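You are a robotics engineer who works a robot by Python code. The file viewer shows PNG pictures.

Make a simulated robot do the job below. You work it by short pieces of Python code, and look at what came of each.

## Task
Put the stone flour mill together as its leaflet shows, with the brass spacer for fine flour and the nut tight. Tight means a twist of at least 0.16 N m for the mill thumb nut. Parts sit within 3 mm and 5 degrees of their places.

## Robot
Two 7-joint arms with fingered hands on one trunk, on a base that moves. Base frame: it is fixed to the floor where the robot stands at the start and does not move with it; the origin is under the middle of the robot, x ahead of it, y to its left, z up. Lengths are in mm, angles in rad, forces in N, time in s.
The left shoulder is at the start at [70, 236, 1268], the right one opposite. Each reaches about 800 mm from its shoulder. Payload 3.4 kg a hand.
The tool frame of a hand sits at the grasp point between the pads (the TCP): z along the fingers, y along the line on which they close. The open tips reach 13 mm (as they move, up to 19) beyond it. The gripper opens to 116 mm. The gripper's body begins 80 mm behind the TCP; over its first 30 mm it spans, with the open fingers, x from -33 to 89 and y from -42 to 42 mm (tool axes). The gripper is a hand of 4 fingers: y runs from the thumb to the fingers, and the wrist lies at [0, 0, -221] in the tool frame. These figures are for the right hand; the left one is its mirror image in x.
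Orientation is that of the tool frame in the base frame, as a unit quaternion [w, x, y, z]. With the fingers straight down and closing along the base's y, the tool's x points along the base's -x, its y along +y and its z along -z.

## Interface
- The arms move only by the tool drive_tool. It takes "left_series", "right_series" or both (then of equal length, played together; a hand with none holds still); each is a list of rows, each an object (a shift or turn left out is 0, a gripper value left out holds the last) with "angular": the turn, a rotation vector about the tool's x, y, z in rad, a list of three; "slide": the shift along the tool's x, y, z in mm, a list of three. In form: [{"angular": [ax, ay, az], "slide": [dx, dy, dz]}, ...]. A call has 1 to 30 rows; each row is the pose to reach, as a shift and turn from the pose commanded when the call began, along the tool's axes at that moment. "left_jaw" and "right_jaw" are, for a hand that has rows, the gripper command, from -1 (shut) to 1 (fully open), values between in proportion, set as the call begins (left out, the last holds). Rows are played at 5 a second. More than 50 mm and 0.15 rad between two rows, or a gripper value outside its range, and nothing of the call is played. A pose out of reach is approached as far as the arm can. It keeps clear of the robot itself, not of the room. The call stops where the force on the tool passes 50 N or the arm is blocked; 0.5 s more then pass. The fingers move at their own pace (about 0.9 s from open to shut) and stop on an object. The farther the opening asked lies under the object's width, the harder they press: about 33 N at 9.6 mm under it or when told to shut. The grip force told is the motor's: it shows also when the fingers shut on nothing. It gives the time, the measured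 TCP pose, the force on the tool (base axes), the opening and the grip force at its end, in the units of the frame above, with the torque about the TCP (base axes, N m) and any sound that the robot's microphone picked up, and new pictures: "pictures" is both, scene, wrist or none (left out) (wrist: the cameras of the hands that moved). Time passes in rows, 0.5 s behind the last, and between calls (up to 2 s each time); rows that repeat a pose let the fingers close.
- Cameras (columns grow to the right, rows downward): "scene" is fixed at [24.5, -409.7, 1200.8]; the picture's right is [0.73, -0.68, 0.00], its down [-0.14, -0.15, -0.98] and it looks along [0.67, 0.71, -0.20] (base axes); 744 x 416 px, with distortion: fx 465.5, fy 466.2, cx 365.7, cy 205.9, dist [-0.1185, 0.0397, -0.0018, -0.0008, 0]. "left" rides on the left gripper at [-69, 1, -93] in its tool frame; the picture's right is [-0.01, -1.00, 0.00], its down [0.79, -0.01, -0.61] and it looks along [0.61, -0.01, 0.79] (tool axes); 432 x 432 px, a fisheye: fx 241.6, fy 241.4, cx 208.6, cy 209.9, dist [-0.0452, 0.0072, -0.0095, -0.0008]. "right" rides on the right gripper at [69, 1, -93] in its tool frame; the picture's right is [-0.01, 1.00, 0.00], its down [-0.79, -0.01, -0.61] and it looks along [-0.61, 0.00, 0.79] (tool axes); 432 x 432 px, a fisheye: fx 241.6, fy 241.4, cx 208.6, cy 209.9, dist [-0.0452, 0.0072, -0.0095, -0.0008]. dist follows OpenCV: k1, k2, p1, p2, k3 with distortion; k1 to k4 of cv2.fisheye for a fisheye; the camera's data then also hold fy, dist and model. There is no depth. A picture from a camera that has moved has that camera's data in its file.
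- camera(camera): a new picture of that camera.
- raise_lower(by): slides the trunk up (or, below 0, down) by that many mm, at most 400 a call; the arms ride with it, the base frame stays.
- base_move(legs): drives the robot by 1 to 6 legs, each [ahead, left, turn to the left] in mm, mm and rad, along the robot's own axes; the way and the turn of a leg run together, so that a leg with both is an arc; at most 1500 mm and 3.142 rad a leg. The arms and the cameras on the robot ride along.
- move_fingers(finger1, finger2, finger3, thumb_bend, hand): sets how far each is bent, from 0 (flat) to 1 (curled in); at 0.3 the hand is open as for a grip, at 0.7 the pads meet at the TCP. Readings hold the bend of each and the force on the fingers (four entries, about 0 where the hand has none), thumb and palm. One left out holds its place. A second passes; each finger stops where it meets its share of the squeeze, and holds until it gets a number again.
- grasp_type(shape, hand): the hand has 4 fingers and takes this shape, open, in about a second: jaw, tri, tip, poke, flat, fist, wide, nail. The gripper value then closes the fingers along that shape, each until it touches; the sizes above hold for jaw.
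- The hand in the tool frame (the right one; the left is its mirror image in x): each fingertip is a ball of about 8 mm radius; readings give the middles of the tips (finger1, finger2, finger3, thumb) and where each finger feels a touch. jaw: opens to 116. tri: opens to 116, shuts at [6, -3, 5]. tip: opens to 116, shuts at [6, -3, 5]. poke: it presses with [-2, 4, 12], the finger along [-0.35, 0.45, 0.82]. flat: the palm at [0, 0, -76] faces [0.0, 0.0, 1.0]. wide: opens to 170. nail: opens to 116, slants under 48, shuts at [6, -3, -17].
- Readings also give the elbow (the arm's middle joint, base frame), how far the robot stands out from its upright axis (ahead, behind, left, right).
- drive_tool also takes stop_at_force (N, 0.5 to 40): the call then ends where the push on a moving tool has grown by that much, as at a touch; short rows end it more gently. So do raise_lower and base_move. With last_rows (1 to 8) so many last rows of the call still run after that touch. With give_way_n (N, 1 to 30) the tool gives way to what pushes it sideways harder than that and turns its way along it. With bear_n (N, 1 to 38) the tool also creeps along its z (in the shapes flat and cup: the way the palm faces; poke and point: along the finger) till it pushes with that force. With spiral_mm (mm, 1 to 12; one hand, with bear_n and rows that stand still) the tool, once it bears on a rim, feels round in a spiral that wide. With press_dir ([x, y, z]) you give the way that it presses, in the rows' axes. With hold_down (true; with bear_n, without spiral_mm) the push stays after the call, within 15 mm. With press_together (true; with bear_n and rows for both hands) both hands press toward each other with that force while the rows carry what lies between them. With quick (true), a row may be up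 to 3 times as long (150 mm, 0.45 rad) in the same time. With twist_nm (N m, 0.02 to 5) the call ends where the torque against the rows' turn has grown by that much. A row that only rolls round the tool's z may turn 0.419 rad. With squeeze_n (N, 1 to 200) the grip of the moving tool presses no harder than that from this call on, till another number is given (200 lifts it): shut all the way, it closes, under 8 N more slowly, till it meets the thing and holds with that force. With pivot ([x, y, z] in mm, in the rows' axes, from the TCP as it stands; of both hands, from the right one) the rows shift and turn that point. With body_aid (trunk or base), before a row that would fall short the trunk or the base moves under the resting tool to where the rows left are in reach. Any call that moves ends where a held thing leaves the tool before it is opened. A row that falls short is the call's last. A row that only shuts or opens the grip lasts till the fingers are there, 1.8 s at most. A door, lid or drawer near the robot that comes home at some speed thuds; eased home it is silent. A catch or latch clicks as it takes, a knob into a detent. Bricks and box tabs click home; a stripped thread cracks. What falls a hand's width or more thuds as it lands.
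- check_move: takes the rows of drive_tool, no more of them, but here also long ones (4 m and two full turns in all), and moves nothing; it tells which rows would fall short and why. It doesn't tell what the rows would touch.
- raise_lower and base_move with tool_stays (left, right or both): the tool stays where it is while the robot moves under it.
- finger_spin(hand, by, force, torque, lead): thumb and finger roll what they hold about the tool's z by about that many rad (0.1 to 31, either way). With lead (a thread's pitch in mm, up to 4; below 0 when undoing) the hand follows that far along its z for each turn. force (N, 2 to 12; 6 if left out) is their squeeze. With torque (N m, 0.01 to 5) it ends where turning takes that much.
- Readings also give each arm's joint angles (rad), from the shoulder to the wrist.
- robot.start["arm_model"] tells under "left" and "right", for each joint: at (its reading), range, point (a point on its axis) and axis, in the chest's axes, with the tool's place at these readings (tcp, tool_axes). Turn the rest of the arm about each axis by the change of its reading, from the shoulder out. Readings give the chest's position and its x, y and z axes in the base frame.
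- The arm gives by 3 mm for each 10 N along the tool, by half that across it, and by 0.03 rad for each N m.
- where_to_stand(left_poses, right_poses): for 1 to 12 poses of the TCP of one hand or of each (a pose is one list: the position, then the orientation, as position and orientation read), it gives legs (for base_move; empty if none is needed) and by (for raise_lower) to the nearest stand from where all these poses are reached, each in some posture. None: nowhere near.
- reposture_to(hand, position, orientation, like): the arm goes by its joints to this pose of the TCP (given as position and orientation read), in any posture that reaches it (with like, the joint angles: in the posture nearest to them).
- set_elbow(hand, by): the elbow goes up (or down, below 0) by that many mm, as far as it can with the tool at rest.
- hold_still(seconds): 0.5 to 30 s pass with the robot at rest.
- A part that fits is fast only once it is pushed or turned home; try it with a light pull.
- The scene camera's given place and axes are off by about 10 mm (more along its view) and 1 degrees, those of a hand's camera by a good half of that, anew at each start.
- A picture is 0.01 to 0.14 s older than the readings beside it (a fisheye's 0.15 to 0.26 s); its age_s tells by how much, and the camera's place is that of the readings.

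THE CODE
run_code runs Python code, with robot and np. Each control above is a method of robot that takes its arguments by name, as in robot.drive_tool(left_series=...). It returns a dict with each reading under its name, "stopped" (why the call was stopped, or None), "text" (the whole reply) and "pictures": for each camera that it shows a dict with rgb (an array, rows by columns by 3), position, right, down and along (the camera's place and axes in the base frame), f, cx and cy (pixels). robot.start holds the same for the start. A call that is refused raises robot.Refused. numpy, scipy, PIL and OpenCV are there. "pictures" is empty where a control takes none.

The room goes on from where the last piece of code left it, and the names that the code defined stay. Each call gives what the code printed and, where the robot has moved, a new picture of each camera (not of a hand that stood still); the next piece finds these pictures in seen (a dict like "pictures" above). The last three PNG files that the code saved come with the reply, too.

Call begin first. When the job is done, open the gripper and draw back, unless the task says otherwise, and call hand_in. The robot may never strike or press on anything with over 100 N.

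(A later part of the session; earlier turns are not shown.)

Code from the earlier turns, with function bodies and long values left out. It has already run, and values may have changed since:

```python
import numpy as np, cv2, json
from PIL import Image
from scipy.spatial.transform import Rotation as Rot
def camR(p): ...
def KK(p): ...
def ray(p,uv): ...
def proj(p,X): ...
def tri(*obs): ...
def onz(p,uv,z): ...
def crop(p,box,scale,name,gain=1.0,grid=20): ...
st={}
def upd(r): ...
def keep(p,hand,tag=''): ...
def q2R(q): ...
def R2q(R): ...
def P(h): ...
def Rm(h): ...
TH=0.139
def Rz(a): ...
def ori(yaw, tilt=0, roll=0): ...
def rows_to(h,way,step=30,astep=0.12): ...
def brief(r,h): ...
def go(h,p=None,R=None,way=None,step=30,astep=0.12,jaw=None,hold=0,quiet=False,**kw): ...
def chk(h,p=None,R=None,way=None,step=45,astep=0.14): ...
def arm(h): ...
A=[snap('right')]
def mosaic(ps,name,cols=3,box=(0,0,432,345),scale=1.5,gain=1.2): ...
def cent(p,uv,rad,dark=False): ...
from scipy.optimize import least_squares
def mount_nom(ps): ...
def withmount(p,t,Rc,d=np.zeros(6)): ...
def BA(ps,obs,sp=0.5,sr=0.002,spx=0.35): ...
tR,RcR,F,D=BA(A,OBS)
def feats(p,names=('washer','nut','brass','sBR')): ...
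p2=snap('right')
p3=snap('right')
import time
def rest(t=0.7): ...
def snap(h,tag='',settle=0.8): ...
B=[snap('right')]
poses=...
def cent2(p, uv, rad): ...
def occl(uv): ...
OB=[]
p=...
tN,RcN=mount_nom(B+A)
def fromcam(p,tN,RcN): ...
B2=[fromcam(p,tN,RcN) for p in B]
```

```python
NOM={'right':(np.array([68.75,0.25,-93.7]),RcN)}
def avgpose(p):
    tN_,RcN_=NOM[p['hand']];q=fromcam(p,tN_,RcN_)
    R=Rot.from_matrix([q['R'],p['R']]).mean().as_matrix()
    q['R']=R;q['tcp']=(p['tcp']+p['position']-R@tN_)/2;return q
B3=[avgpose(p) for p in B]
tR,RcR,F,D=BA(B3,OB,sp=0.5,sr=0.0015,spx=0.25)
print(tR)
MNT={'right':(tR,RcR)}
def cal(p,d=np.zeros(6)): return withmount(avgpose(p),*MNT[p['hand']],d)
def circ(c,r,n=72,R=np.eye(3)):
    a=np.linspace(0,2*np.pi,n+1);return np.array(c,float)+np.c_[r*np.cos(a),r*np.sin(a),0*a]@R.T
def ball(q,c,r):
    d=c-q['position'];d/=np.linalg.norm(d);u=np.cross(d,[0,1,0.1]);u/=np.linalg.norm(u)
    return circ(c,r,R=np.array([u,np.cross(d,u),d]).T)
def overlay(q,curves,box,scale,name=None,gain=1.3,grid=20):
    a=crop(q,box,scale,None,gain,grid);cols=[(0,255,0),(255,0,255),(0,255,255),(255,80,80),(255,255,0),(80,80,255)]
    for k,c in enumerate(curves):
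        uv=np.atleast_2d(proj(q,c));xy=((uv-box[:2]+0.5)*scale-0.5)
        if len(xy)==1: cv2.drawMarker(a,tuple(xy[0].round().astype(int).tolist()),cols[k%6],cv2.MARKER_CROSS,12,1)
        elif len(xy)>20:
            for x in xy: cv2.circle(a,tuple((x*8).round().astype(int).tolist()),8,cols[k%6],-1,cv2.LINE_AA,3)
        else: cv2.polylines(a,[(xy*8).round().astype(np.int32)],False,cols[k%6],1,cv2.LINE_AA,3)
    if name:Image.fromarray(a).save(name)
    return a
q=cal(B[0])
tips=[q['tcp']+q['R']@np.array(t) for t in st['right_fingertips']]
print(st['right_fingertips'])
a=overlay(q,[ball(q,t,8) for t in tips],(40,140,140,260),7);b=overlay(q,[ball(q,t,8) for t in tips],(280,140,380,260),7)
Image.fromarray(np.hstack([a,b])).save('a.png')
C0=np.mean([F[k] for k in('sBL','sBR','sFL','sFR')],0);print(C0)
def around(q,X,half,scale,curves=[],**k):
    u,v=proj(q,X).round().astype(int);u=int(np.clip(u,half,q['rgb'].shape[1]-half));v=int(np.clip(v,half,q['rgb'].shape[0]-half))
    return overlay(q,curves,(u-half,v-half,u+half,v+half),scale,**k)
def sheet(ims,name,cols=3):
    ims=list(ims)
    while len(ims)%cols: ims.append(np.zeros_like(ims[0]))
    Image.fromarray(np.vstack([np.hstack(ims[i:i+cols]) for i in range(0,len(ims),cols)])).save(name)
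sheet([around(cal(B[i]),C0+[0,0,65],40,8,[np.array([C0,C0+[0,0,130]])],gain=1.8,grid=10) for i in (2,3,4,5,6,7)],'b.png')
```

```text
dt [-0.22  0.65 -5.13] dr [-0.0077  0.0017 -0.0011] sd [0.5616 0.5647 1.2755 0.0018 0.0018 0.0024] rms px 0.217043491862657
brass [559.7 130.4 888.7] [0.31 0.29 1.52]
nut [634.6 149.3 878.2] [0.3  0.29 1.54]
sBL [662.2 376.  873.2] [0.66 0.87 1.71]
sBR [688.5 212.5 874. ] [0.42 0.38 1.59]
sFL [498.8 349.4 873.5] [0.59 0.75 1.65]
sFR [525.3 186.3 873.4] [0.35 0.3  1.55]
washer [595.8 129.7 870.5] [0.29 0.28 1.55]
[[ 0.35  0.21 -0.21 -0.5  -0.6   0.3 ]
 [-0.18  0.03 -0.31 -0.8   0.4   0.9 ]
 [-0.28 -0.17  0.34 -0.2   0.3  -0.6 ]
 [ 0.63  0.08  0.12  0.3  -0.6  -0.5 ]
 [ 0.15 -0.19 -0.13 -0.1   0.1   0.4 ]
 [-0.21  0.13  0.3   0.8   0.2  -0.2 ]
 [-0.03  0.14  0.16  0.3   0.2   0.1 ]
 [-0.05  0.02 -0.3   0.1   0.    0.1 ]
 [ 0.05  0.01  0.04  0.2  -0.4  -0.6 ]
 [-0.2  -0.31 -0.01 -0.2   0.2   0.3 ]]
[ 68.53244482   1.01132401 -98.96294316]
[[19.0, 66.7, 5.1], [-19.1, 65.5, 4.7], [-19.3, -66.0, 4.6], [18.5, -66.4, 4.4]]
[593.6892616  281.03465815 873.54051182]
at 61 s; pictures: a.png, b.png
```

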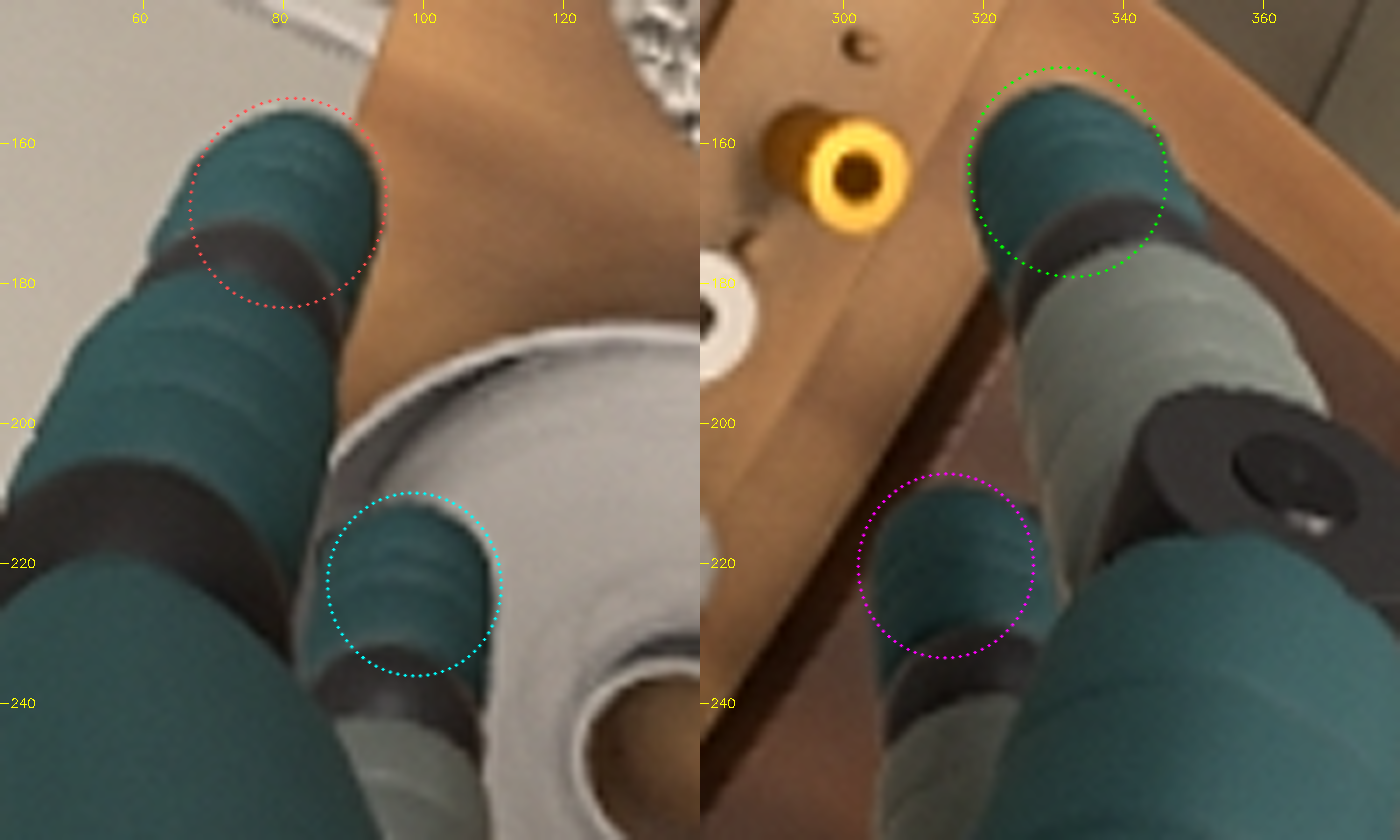

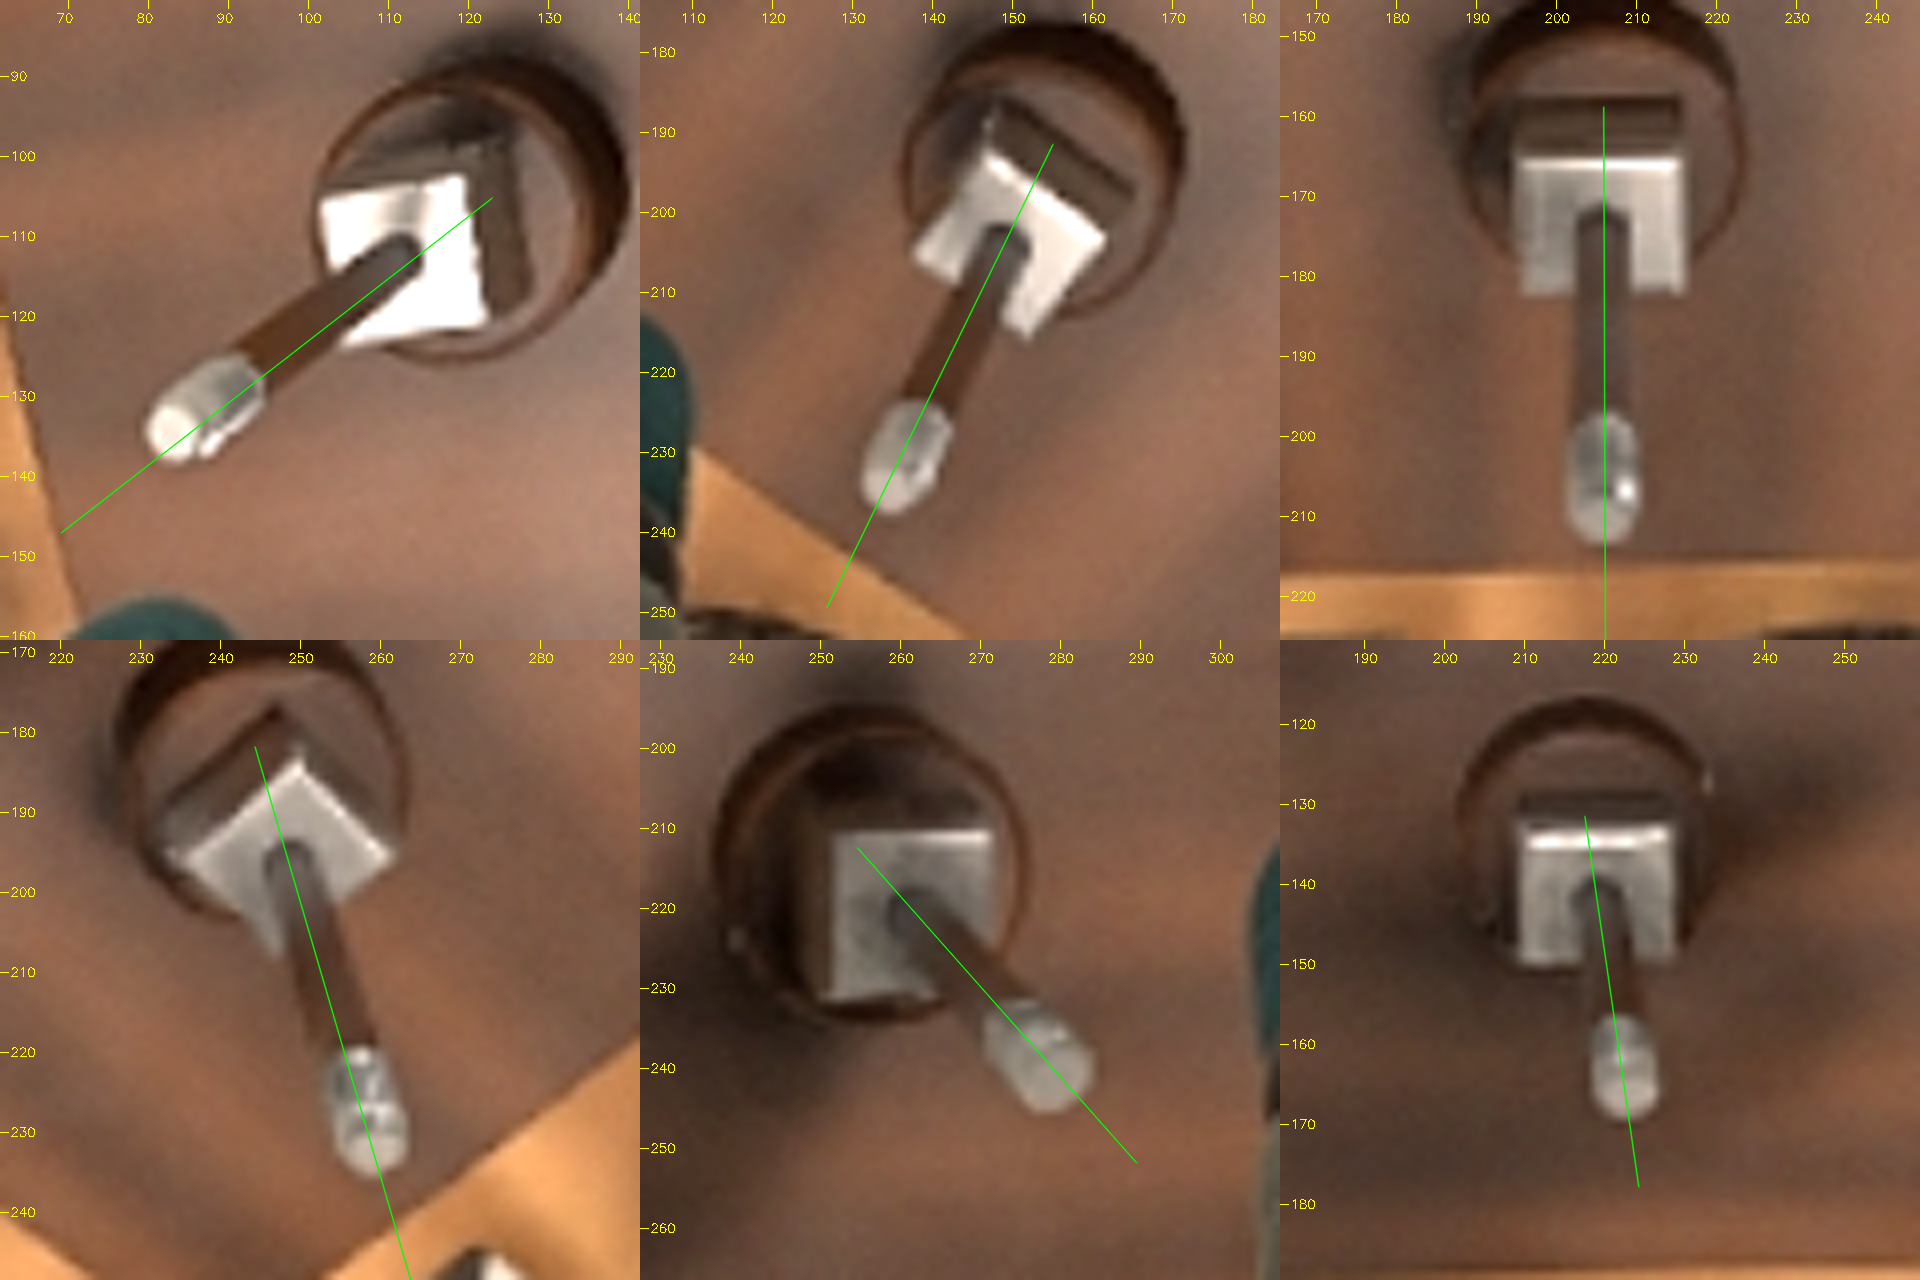

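```python
Bc=[cal(p) for p in B]
T=lambda *o:tri(*[(Bc[i],uv) for i,uv in o])
print('top',T((2,(84,134.5)),(3,(135,233.5)),(4,(206,209.5)),(5,(259,231)),(6,(275,241)),(7,(222.5,165))))
sq=T((2,(112,113)),(3,(149.5,204)),(4,(206,174)),(5,(248.5,196.5)),(6,(261.5,221)),(7,(219,141.5)));print('sq',sq)
print(onz(Bc[2],[(101.5,106),(119.3,102.5),(122.5,121),(104.5,124)],sq[0][2]).round(1))
print(onz(Bc[6],[(251.5,210.3),(271.3,210.3),(251.5,231.3)],sq[0][2]).round(1))
print(onz(Bc[4],[(195,165.3),(215.8,165.3),(216,182),(195.5,182)],sq[0][2]).round(1))
print('thread start',T((2,(90.5,129.5)),(3,(138.2,227.5)),(4,(206,201.3)),(5,(256.8,223.5))))
print('boss top',T((2,(118.5,108)),(3,(152.7,197)),(4,(206.3,165.5)),(5,(246,188)),(6,(257.5,216))))
print('boss r',onz(Bc[4],[(188.5,165.5),(224,165.5)],895).round(1))
sheet([around(Bc[i],(755,20,870),90,3.5,gain=1.3) for i in (0,1,5,9)]+[around(Bc[i],(595,-5,875),90,3.5,gain=1.3) for i in (0,9)],'a.png')
sheet([around(Bc[i],(595,-5,875),25,12,gain=1.3,grid=10) for i in (0,1,2,3,8,9)],'b.png')
```

```text
top (array([593.8, 279.8, 978.6]), [0.8, 0.4, 1.0, 0.8, 3.2, 1.2])
sq (array([593.8, 280.6, 912.9]), [0.6, 0.7, 0.5, 0.2, 0.5, 0.3])
[[602.2 292.4 912.9]
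 [605.9 272.  912.9]
 [585.6 268.2 912.9]
 [581.8 289.3 912.9]]
[[584.6 268.5 912.9]
 [582.  289.3 912.9]
 [606.5 272.2 912.9]]
[[606.9 271.8 912.9]
 [584.4 269.1 912.9]
 [581.1 290.2 912.9]
 [604.3 293.  912.9]]
thread start (array([593.5, 280.6, 965.9]), [0.5, 0.7, 0.5, 0.4])
boss top (array([593.8, 280.8, 891.5]), [0.7, 0.4, 0.6, 0.2, 0.1])
boss r [[614.3 282.  895. ]
 [572.8 277.  895. ]]
at 61 s; pictures: a.png, b.png
```

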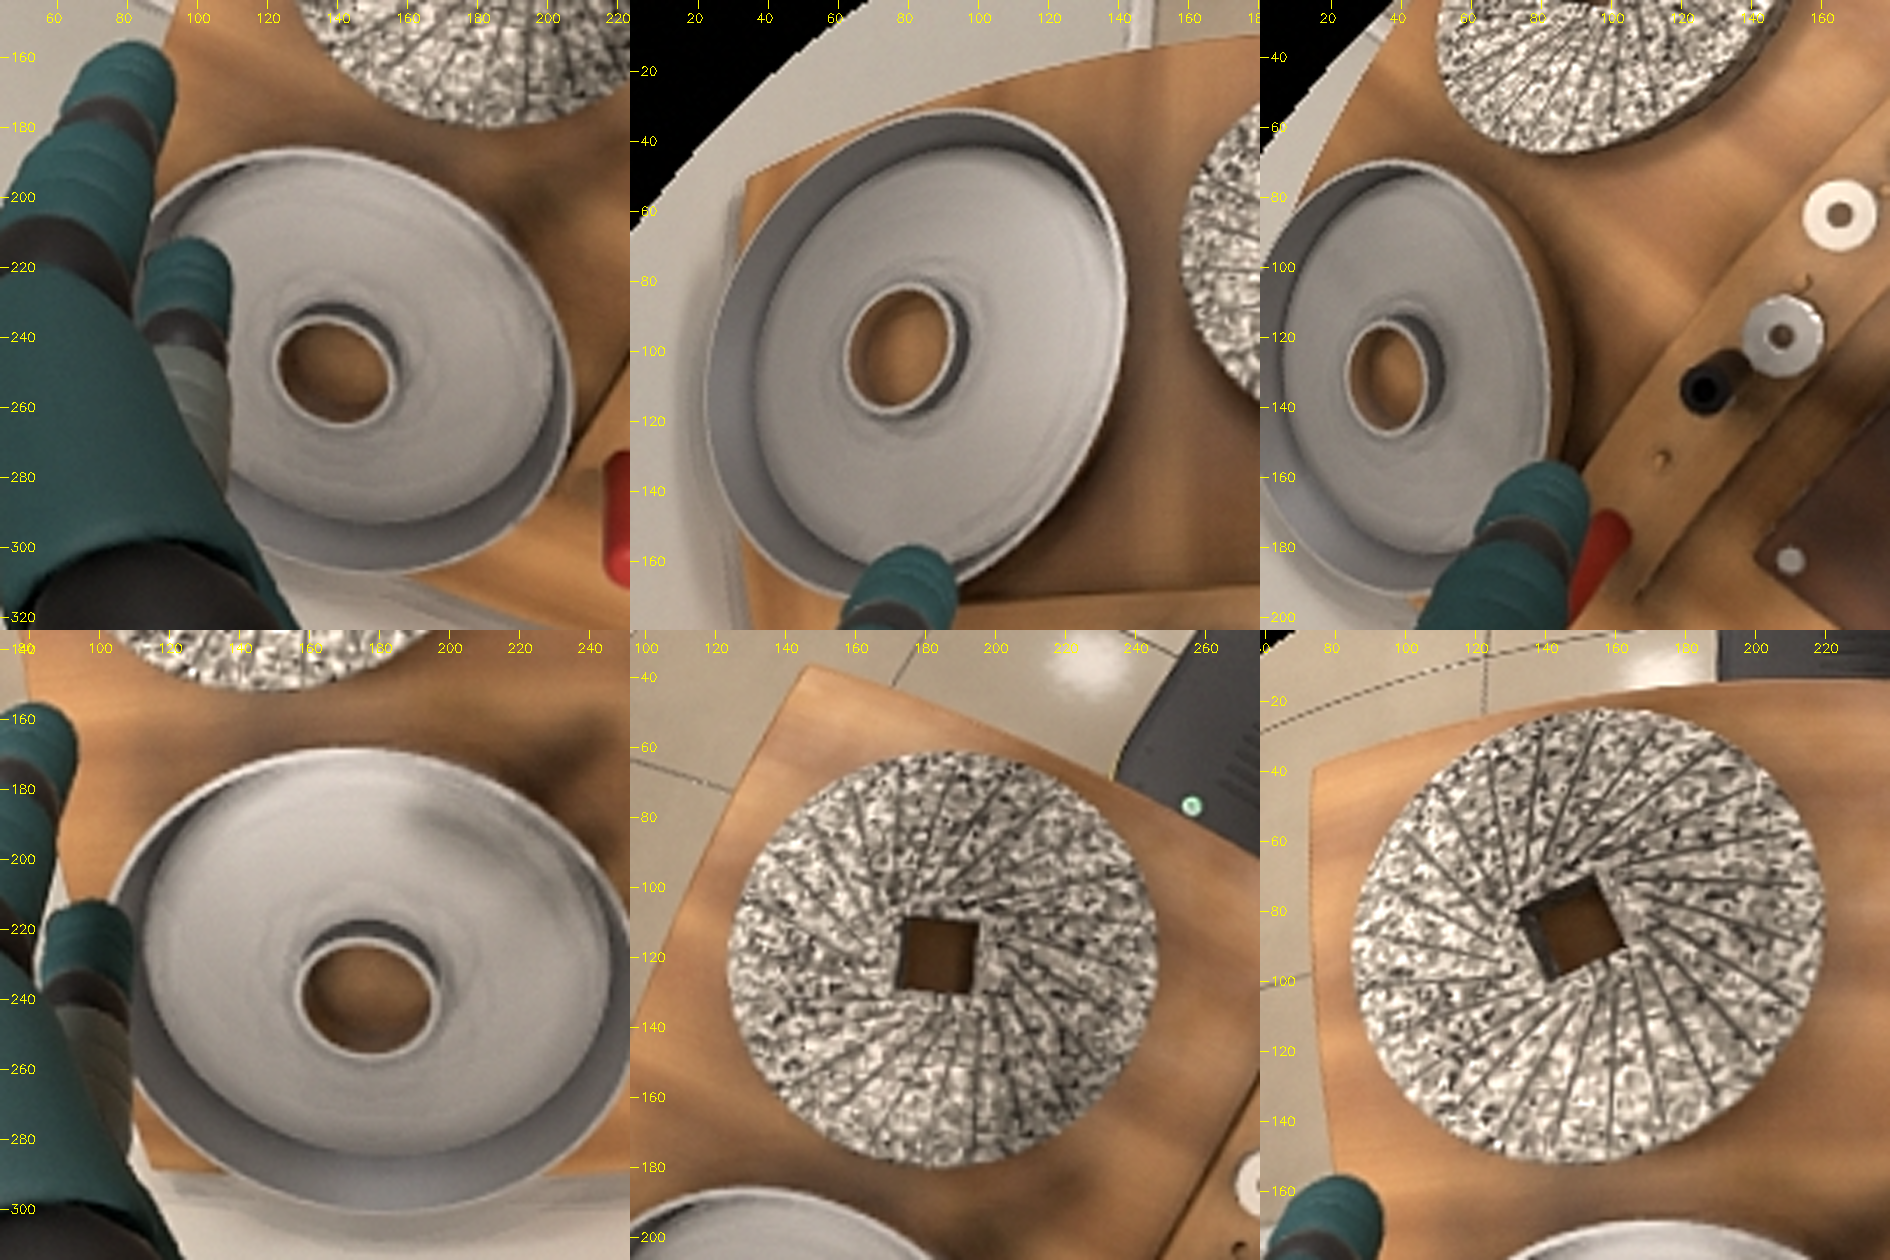

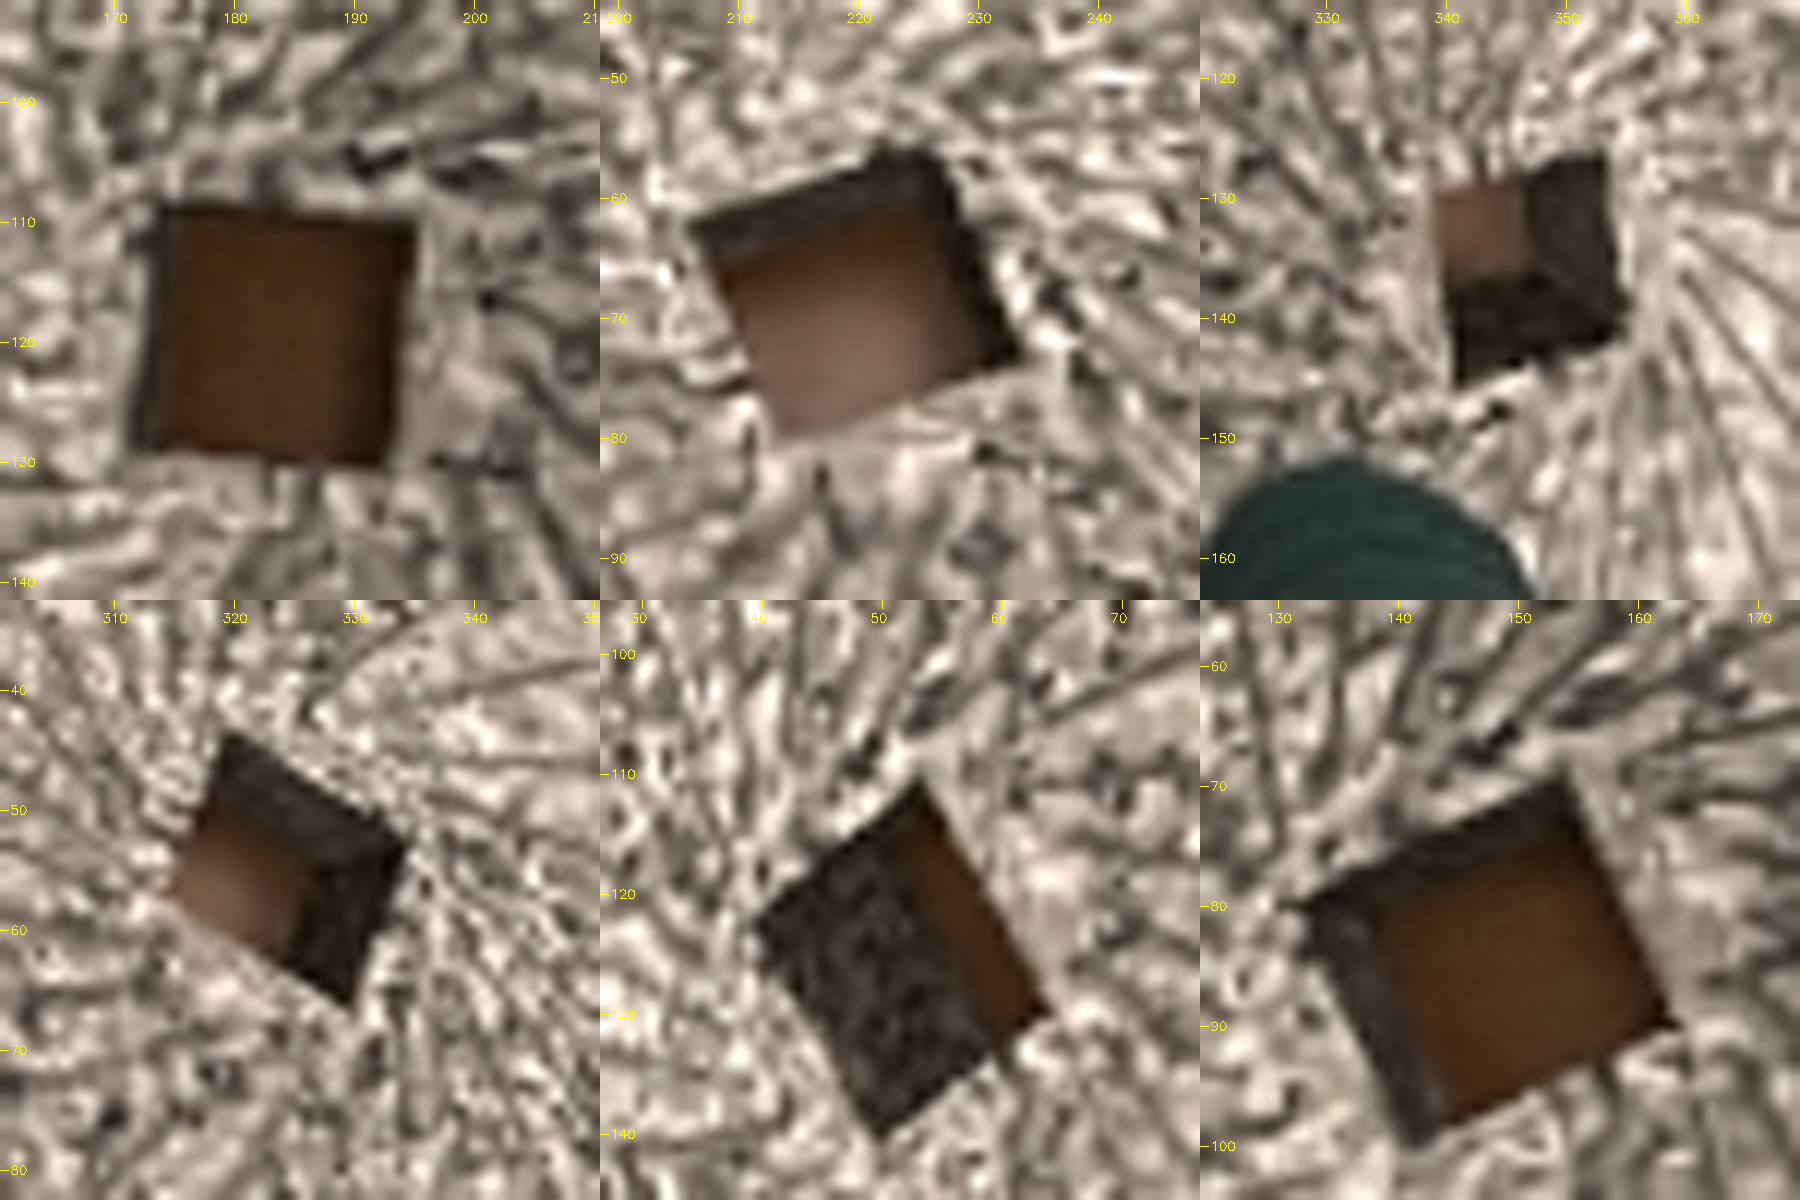

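```python
H={0:[(173.3,108.3),(195.3,110),(193.3,130.7),(171.3,129)],1:[(205.5,62),(226.5,55),(233.8,73.5),(212.5,81)],2:[(338.5,129),(353,126),(355.2,141.5),(341,145.5)],3:[(319.5,43.3),(334.5,53),(329.5,66.5),(314,57)],8:[(53.5,110.3),(64,129.5),(49.7,140.7),(39,122)],9:[(153.7,68.7),(163.2,90),(141.2,100.3),(131.3,79.8)]}
hc=T(*[(i,np.mean(v,0)) for i,v in H.items()]);print('hole',hc)
def sqfit(X):
    c=X.mean(0);d=(X-c)[:,0]+1j*(X-c)[:,1]
    return c.round(1),'side %.1f'%(np.abs(d).mean()*2**.5),'yaw %.3f'%(np.angle(-(d**4).sum())/4)
for i,v in H.items(): print(i,sqfit(onz(Bc[i],v,hc[0][2])))
def fitcirc(obs,x0,zfix=None):
    def res(x):
        z=x[2] if zfix is None else zfix
        return np.concatenate([np.linalg.norm(np.atleast_2d(onz(q,uv,z))[:,:2]-x[:2],axis=1)-x[3] for q,uv in obs])
    so=least_squares(res,x0);return so.x.round(1),so.fun.std().round(2)
print('bed top',fitcirc([(Bc[0],[(123.5,121),(187,61.5),(246.5,119),(184,179.5)]),(Bc[9],[(84.5,93),(160,22),(220,80),(148,152)])],[595,-5,875,63],hc[0][2]))
print('pan rim',fitcirc([(Bc[0],[(135,185.5),(207.5,259),(157,307.5)]),(Bc[1],[(93,30.5),(142.5,85),(21.8,113)]),(Bc[9],[(170,168),(176,301.5),(103,210)]),(Bc[5],[(39,69),(83,140)])],[755,20,875,85]))
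print('collar out',fitcirc([(Bc[0],[(121.3,246),(157.5,252),(137,232.8),(142,265.5)]),(Bc[1],[(61.3,102),(93.5,96),(81,80.3),(74,119)]),(Bc[9],[(155.8,240),(197.3,240),(176,222),(177,257.3)]),(Bc[5],[(23.5,129),(48,135),(35,114),(37,148.5)])],[755,20,865,25]))
print('collar in',fitcirc([(Bc[0],[(123.3,246),(155.3,252),(137,235),(142,263.7)]),(Bc[1],[(63,102),(91.3,96),(81,82.7),(74,116.5)]),(Bc[9],[(158,240),(194.8,240),(176,224.3),(177,255.3)])],[755,20,865,25]))
print('pan floor',fitcirc([(Bc[0],[(155,293),(201.5,250)]),(Bc[1],[(96,41.5),(36,110)]),(Bc[9],[(176,284.5),(113,220),(246,230)]),(Bc[5],[(6,135),(48,181.5)])],[755,20,855,85]))
print('table corner',T((0,(146,36.5)),(9,(73.5,39.5))),T((1,(33.5,51)),(9,(115,288.5))))
```

```text
hole (array([599.9,  -5.9, 875.2]), [0.6, 0.3, 0.4, 0.7, 0.2, 0.4])
0 (array([599.2,  -6.2, 875.2]), 'side 24.2', 'yaw 0.520')
1 (array([600.2,  -6.1, 875.2]), 'side 25.1', 'yaw 0.487')
2 (array([600.6,  -6.1, 875.2]), 'side 24.3', 'yaw 0.508')
3 (array([599.1,  -6.4, 875.2]), 'side 24.0', 'yaw 0.498')
8 (array([600.2,  -6.5, 875.2]), 'side 24.4', 'yaw 0.502')
9 (array([600.1,  -6. , 875.2]), 'side 24.6', 'yaw 0.516')
bed top (array([ 599.6,   -6.1, -185. ,   69.9]), np.float64(0.52))
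pan rim (array([776.5,  37.5, 880.5,  94.7]), np.float64(0.59))
collar out (array([775.2,  37.6, 867.8,  26. ]), np.float64(0.7))
collar in (array([779.6,  37.5, 861.2,  23.3]), np.float64(0.6))
pan floor (array([773.9,  38. , 858.4,  84.7]), np.float64(0.35))
table corner (array([ 533.4, -117.6,  849.6]), [0.5, 0.5]) (array([898.8, -58.9, 849.2]), [0.3, 0.3])
at 61 s; pictures: none, as the robot has not moved
```

```python
def jaw(h,v,n=3,quiet=False,**kw):
    r=upd(robot.drive_tool(**{h+'_series':[{}]*n,h+'_jaw':v},**kw))
    if not quiet: brief(r,h);print('   tips',st[h+'_fingertips'],'ff',st[h+'_finger forces'],'bend',st[h+'_bend'])
    return r
go('right',(740,37,960),ori(0.16-0.35,-0.15));arm('right')
Cp=[snap('right')]
go('right',(776,37,950),ori(0.16));arm('right')
Cp.append(snap('right'))
for v in (0.3,-0.3,-0.65,-1,0): jaw('right',v,5)
Cp.append(snap('right'))
sc=snap('scene',settle=0)
mosaic(Cp,'a.png',scale=1.5)
```

```text
right t 62.1 stop None p [739.8, 37.2, 958.1] yaw -0.187 z [-0.152  0.028 -0.988] F [-0.7, 0.5, 1.0] T [-0.01, 0.0, 0.02] w 116.0 g 0.0
   >> right joints allow a turn about the tool's z of: [0.698, -5.411]
right [1.724, 0.45, -2.176, 1.148, -1.072, 1.248, 2.428] elbow [540.7, -133.9, 1292.2] chest [174.5, 152.1, 1270.3] out [633.0, 263.0, 527.0, 410.0]
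right t 64.2 stop None p [775.9, 37.1, 950.4] yaw 0.158 z [ 0.004 -0.002 -1.   ] F [-0.3, -0.3, 0.3] T [-0.03, 0.02, 0.02] w 116.0 g 0.1
   >> right joints allow a turn about the tool's z of: [0.873, -5.061]
right [1.7, 0.421, -2.169, 1.108, -1.199, 1.147, 2.121] elbow [544.2, -123.7, 1286.9] chest [174.5, 152.3, 1270.3] out [633.0, 263.0, 527.0, 402.0]
right t 67.0 stop None p [775.8, 36.9, 950.5] yaw 0.156 z [ 0.004 -0.002 -1.   ] F [-0.6, 0.2, 0.9] T [-0.02, 0.0, 0.01] w 76.5 g 0.1
   >> right joints allow a turn about the tool's z of: [0.873, -5.061]
   tips [[18.3, 45.2, 4.6], [-18.9, 46.4, 4.7], [-18.1, -45.4, 5.3], [18.6, -45.4, 4.9]] ff [0.0, 0.0, 0.0, 0.0, 0.0, 0.1] bend [0.44, 0.44, 0.44, 0.44]
right t 68.8 stop None p [775.9, 36.9, 950.4] yaw 0.156 z [ 0.004 -0.002 -1.   ] F [-0.3, 0.5, 0.0] T [-0.04, 0.02, -0.01] w 40.0 g 0.1
   >> right joints allow a turn about the tool's z of: [0.873, -5.061]
   tips [[19.5, 29.0, 4.8], [-18.5, 28.9, 5.6], [-19.1, -28.8, 5.8], [19.2, -28.5, 4.6]] ff [0.0, 0.0, 0.0, 0.1, 0.0, 0.1] bend [0.56, 0.56, 0.56, 0.56]
right t 70.6 stop None p [775.9, 36.9, 950.4] yaw 0.156 z [ 0.004 -0.002 -1.   ] F [-0.1, 1.4, 0.2] T [0.02, 0.01, 0.0] w 19.9 g 0.1
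   >> right joints allow a turn about the tool's z of: [0.873, -5.061]
   tips [[18.2, 18.1, 5.1], [-19.1, 18.0, 4.6], [-18.9, -17.9, 5.4], [19.2, -17.8, 5.0]] ff [0.1, 0.0, 0.0, 0.1, 0.0, 0.0] bend [0.63, 0.63, 0.63, 0.63]
right t 72.4 stop None p [775.9, 36.9, 950.4] yaw 0.156 z [ 0.004 -0.002 -1.   ] F [0.1, 0.8, 0.6] T [-0.01, 0.03, 0.01] w 0.2 g 33.4
   >> right joints allow a turn about the tool's z of: [0.873, -5.061]
   tips [[19.5, 5.4, 4.8], [-19.4, 4.4, 4.7], [-19.0, -4.6, 4.4], [18.4, -2.9, 2.8]] ff [0.1, 0.1, 0.1, 0.0, 0.0, 0.0] bend [0.71, 0.72, 0.72, 0.72]
right t 74.4 stop None p [775.9, 36.9, 950.4] yaw 0.156 z [ 0.004 -0.002 -1.   ] F [-0.6, 0.1, 0.2] T [0.01, -0.01, -0.04] w 57.3 g 0.0
   >> right joints allow a turn about the tool's z of: [0.873, -5.061]
   tips [[19.9, 36.8, 4.8], [-18.2, 36.0, 4.1], [-19.8, -37.5, 4.5], [18.2, -37.4, 4.8]] ff [0.0, 0.1, 0.1, 0.0, 0.1, 0.0] bend [0.5, 0.5, 0.5, 0.5]
at 75 s; pictures: scene, right, a.png
```

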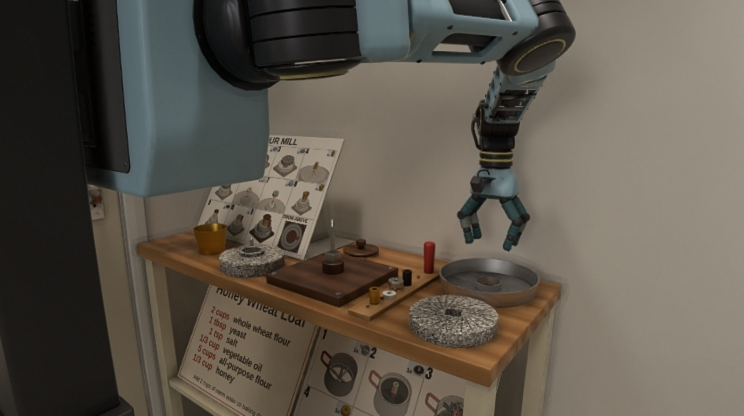

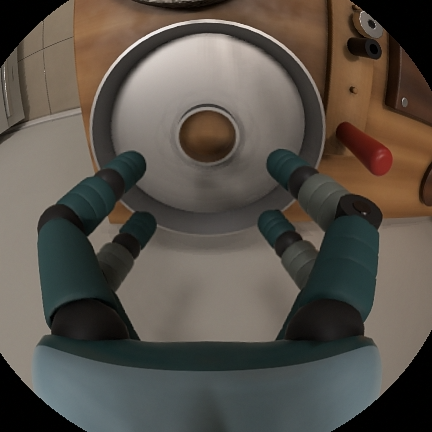

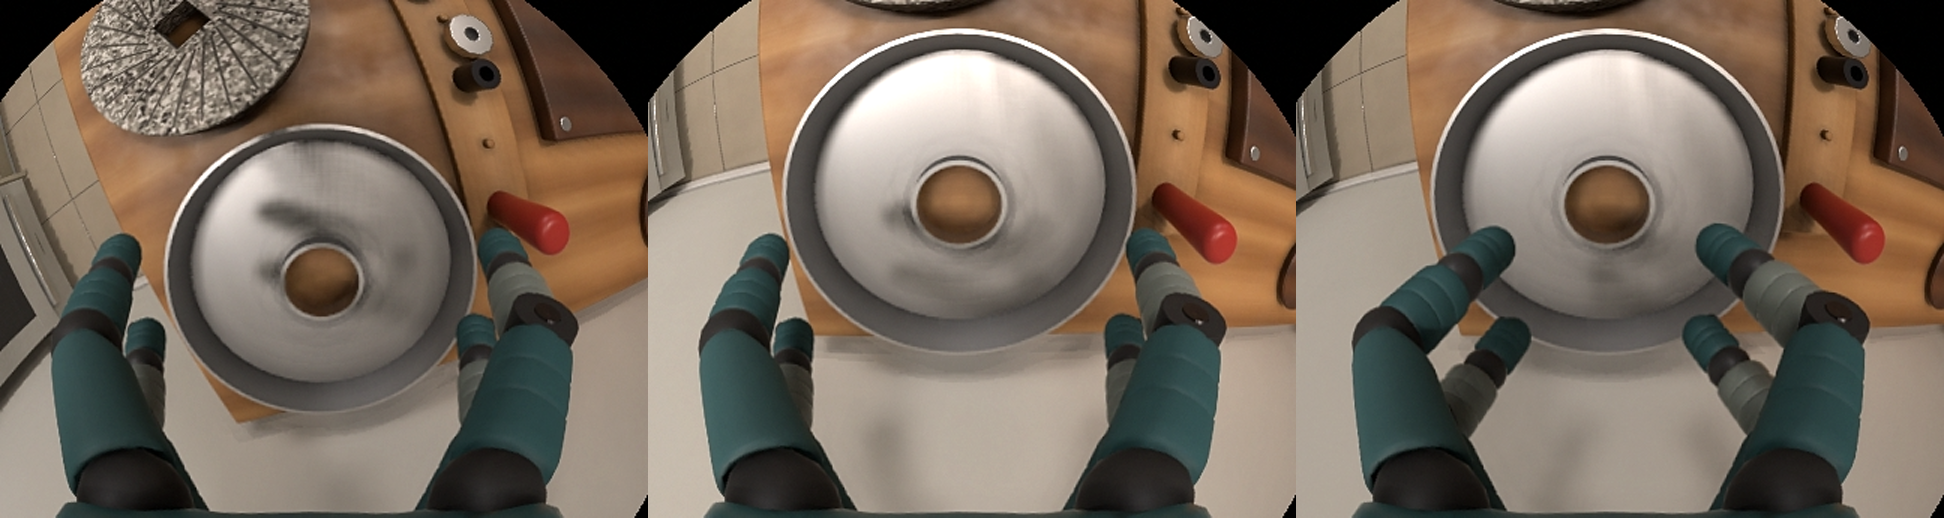

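```python
def samp(img,uv):
    return cv2.remap(img.astype(np.float32),uv[...,0].astype(np.float32),uv[...,1].astype(np.float32),cv2.INTER_CUBIC,borderMode=cv2.BORDER_REPLICATE)
def fingermask(q):
    a=q['rgb'].astype(np.float32);m=((a[...,1]-a[...,0])>4)&((a[...,2]-a[...,0])>2)
    m=cv2.morphologyEx(m.astype(np.uint8),cv2.MORPH_OPEN,np.ones((3,3),np.uint8))
    m[340:]=1
    return cv2.dilate(m,np.ones((7,7),np.uint8))
CH={'gray':lambda a:a.mean(2),'blue':lambda a:a[...,2],'brown':lambda a:100*(a[...,0]-a[...,2])/(a[...,0]+a[...,2]+10),'red':lambda a:a[...,0],'green':lambda a:a[...,1]}
def edges(q,c,r,ch='gray',pol=0,w=3,n=90,arc=None,minstr=4,mask=True):
    img=CH[ch](q['rgb'].astype(np.float32));fm=fingermask(q)
    a=np.linspace(0,2*np.pi,n,endpoint=False) if arc is None else np.linspace(arc[0],arc[1],n)
    t=np.linspace(-w,w,41)
    X=np.array(c)+np.stack([np.outer(np.cos(a),r+t),np.outer(np.sin(a),r+t),np.zeros((n,41))],-1)
    uv=proj(q,X.reshape(-1,3)).reshape(n,41,2);v=samp(img,uv)
    ds=np.linalg.norm(uv[:,21]-uv[:,20],axis=1)[:,None]
    g=np.gradient(cv2.GaussianBlur(v,(5,1),1),axis=1)/ds
    g=np.abs(g) if pol==0 else g*pol
    k=g.argmax(1);out=[]
    for i in range(n):
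        u=uv[i,k[i]]
        if 0<k[i]<40 and g[i,k[i]]>minstr and 2<u[0]<q['rgb'].shape[1]-3 and 2<u[1]<q['rgb'].shape[0]-3 and not (mask and fm[int(u[1]),int(u[0])]):out.append(u)
    return np.array(out).reshape(-1,2)
def efit(qs,x0,zfix=False,rfix=False,ws=(4,2,1.5),verbose=True,**k):
    x=np.array(x0,float)
    for w in ws:
        obs=[(q,edges(q,x[:3],x[3],w=w,**k)) for q in qs];obs=[(q,u) for q,u in obs if len(u)>3]
        rays=[(q['position'],ray(q,u)) for q,u in obs]
        def res(y):
            z=x0[2] if zfix else y[2];r=x0[3] if rfix else y[3]
            return np.r_[np.concatenate([np.linalg.norm((o+d*((z-o[2])/d[:,2])[:,None])[:,:2]-y[:2],axis=1)-r for o,d in rays]),(y[2:]-np.array(x0[2:]))*1e-3]
        so=least_squares(res,x,loss='cauchy',f_scale=0.4);x=so.x
    if verbose:print(x.round(2),'mad %.2f'%np.median(np.abs(so.fun)),[len(u) for q,u in obs])
    return x
Cc=[cal(p) for p in Cp];qs=[Bc[i] for i in (0,1,2,5,9)]+Cc[:2]
col=efit(qs,[775,37.5,866,23],ch='brown',pol=-1)
rim=efit(qs,[776,37.5,880,94.5],ch='brown',pol=1)
for q in qs: efit([q],col,zfix=True,ch='brown',pol=-1)
sheet([around(q,col[:3],45,7,[circ(col[:3],col[3]),circ(col[:3],col[3]+2.5)]) for q in qs[:2]+qs[3:]],'a.png')
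```

```text
[774.87  37.53 868.46  22.03] mad 0.43 [90, 90, 60, 90, 90, 90, 90]
[774.74  37.63 882.4   94.14] mad 0.37 [51, 63, 42, 36, 60, 64, 69]
[774.78  37.37 868.46  21.87] mad 0.28 [90]
[775.26  37.54 868.46  22.15] mad 0.18 [90]
[775.19  37.91 868.46  22.42] mad 0.15 [60]
[775.03  38.08 868.46  22.08] mad 0.19 [90]
[775.79  37.68 868.46  21.94] mad 0.23 [90]
[773.69  37.56 868.46  22.01] mad 0.22 [90]
[774.02  36.86 868.46  22.19] mad 0.13 [90]
at 75 s; pictures: a.png
```

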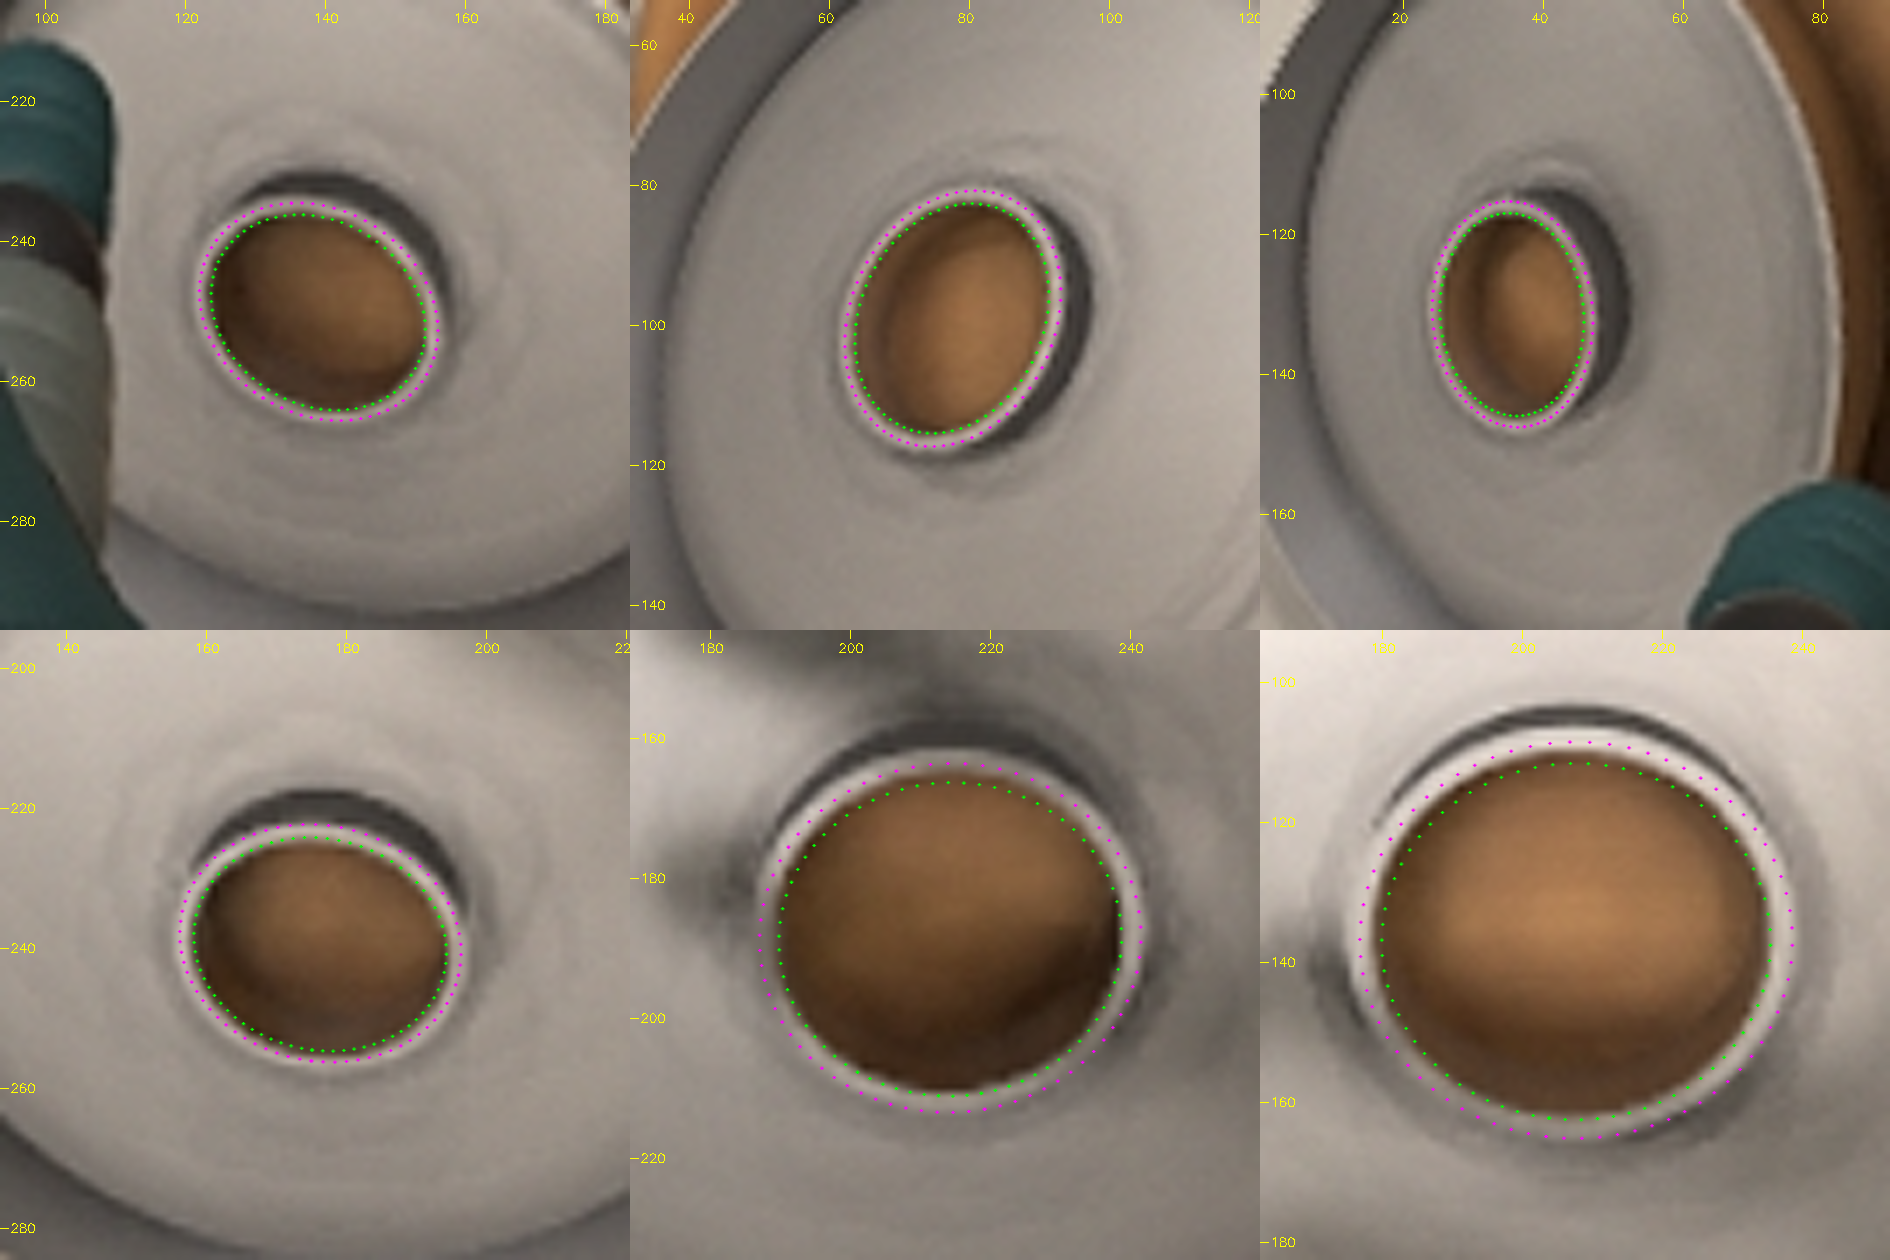

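```python
go('right',(774.5,37.4,885),ori(0.16))
r=rest(1.0);print(st['right_ft_force'],st['right_position'])
go('right',(774.5,37.4,858),ori(0.16),step=2,stop_at_force=3)
r=rest(1.0);print(r['text'])
```

```text
right t 76.3 stop None p [775.2, 36.9, 885.4] yaw 0.166 z [-0.004  0.004 -1.   ] F [-0.2, 0.1, -0.8] T [-0.01, -0.01, -0.01] w 57.3 g 0.1
   >> right joints allow a turn about the tool's z of: [1.047, -5.061]
[-0.2, 0.4, -0.3] [775.1, 36.7, 885.4]
right t 80.3 stop stopped in row 12 (right hand): the force on the tool changed by as much as was asked; the commanded pose now lies on the row's line, as far along as the tool got p [774.4, 37.0, 866.8] yaw 0.158 z [ 0.    -0.004 -1.   ] F [0.4, 0.2, 0.2] T [0.01, -0.01, 0.02] w 57.7 g 0.0
   >> right joints allow a turn about the tool's z of: [1.047, -5.061]
   >> stopped in row 12 (right hand): the force on the tool changed by as much as was asked; the commanded pose now lies on the row's line, as far along as the tool got
t: 81.3
left_position: [481.0, 559.6, 1179.5]
left_orientation: [0.0, 0.998, 0.07, 0.0]
left_ft_force: [0.2, 0.2, -0.1]
left_mean force: [0.19, 0.23, -0.08]
left_torque: [-0.01, -0.01, 0.01]
left_grip_width: 115.9
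left_finger_force: 0.0
left_shape: jaw
left_bend: [0.3, 0.3, 0.3, 0.3]
left_finger forces: [0.0, 0.1, 0.0, 0.0, 0.0, 0.1]
left_fingertips: [[-19.6, 66.5, 4.9], [19.3, 65.8, 5.1], [18.9, -66.5, 4.8], [-19.3, -65.5, 4.8]]
left_joint angles: [0.161, 2.241, -0.037, 2.084, -0.916, 1.381, 1.955]
left_elbow: [177.4, 609.5, 1441.2]
right_position: [774.4, 36.9, 867.0]
right_orientation: [0.0, -0.079, 0.997, -0.002]
right_ft_force: [-0.1, -0.1, -0.1]
right_mean force: [0.18, 0.05, -0.22]
right_torque: [0.02, 0.05, 0.02]
right_grip_width: 57.7
right_finger_force: 0.0
right_shape: jaw
right_bend: [0.5, 0.5, 0.5, 0.5]
right_finger forces: [0.0, 0.0, 0.0, 0.0, 0.1, 0.0]
right_fingertips: [[19.9, 36.8, 4.8], [-18.2, 36.0, 4.1], [-19.8, -37.5, 4.5], [18.2, -37.4, 4.8]]
right_joint angles: [1.499, 0.333, -2.176, 0.925, -1.22, 1.035, 2.068]
right_elbow: [544.0, -102.3, 1235.1]
trunk travel left (down, up): [-777.0, 163.0]
robot x, y, heading: [169.6, 151.5, 0.139]
stands out: [633.0, 263.0, 527.0, 378.0]
chest position: [174.4, 152.3, 1270.3]
chest axes: [[0.9904, 0.138, -0.0026], [-0.138, 0.9904, -0.0007], [0.0025, 0.0011, 1.0]]
at 81 s; pictures: scene, right
```

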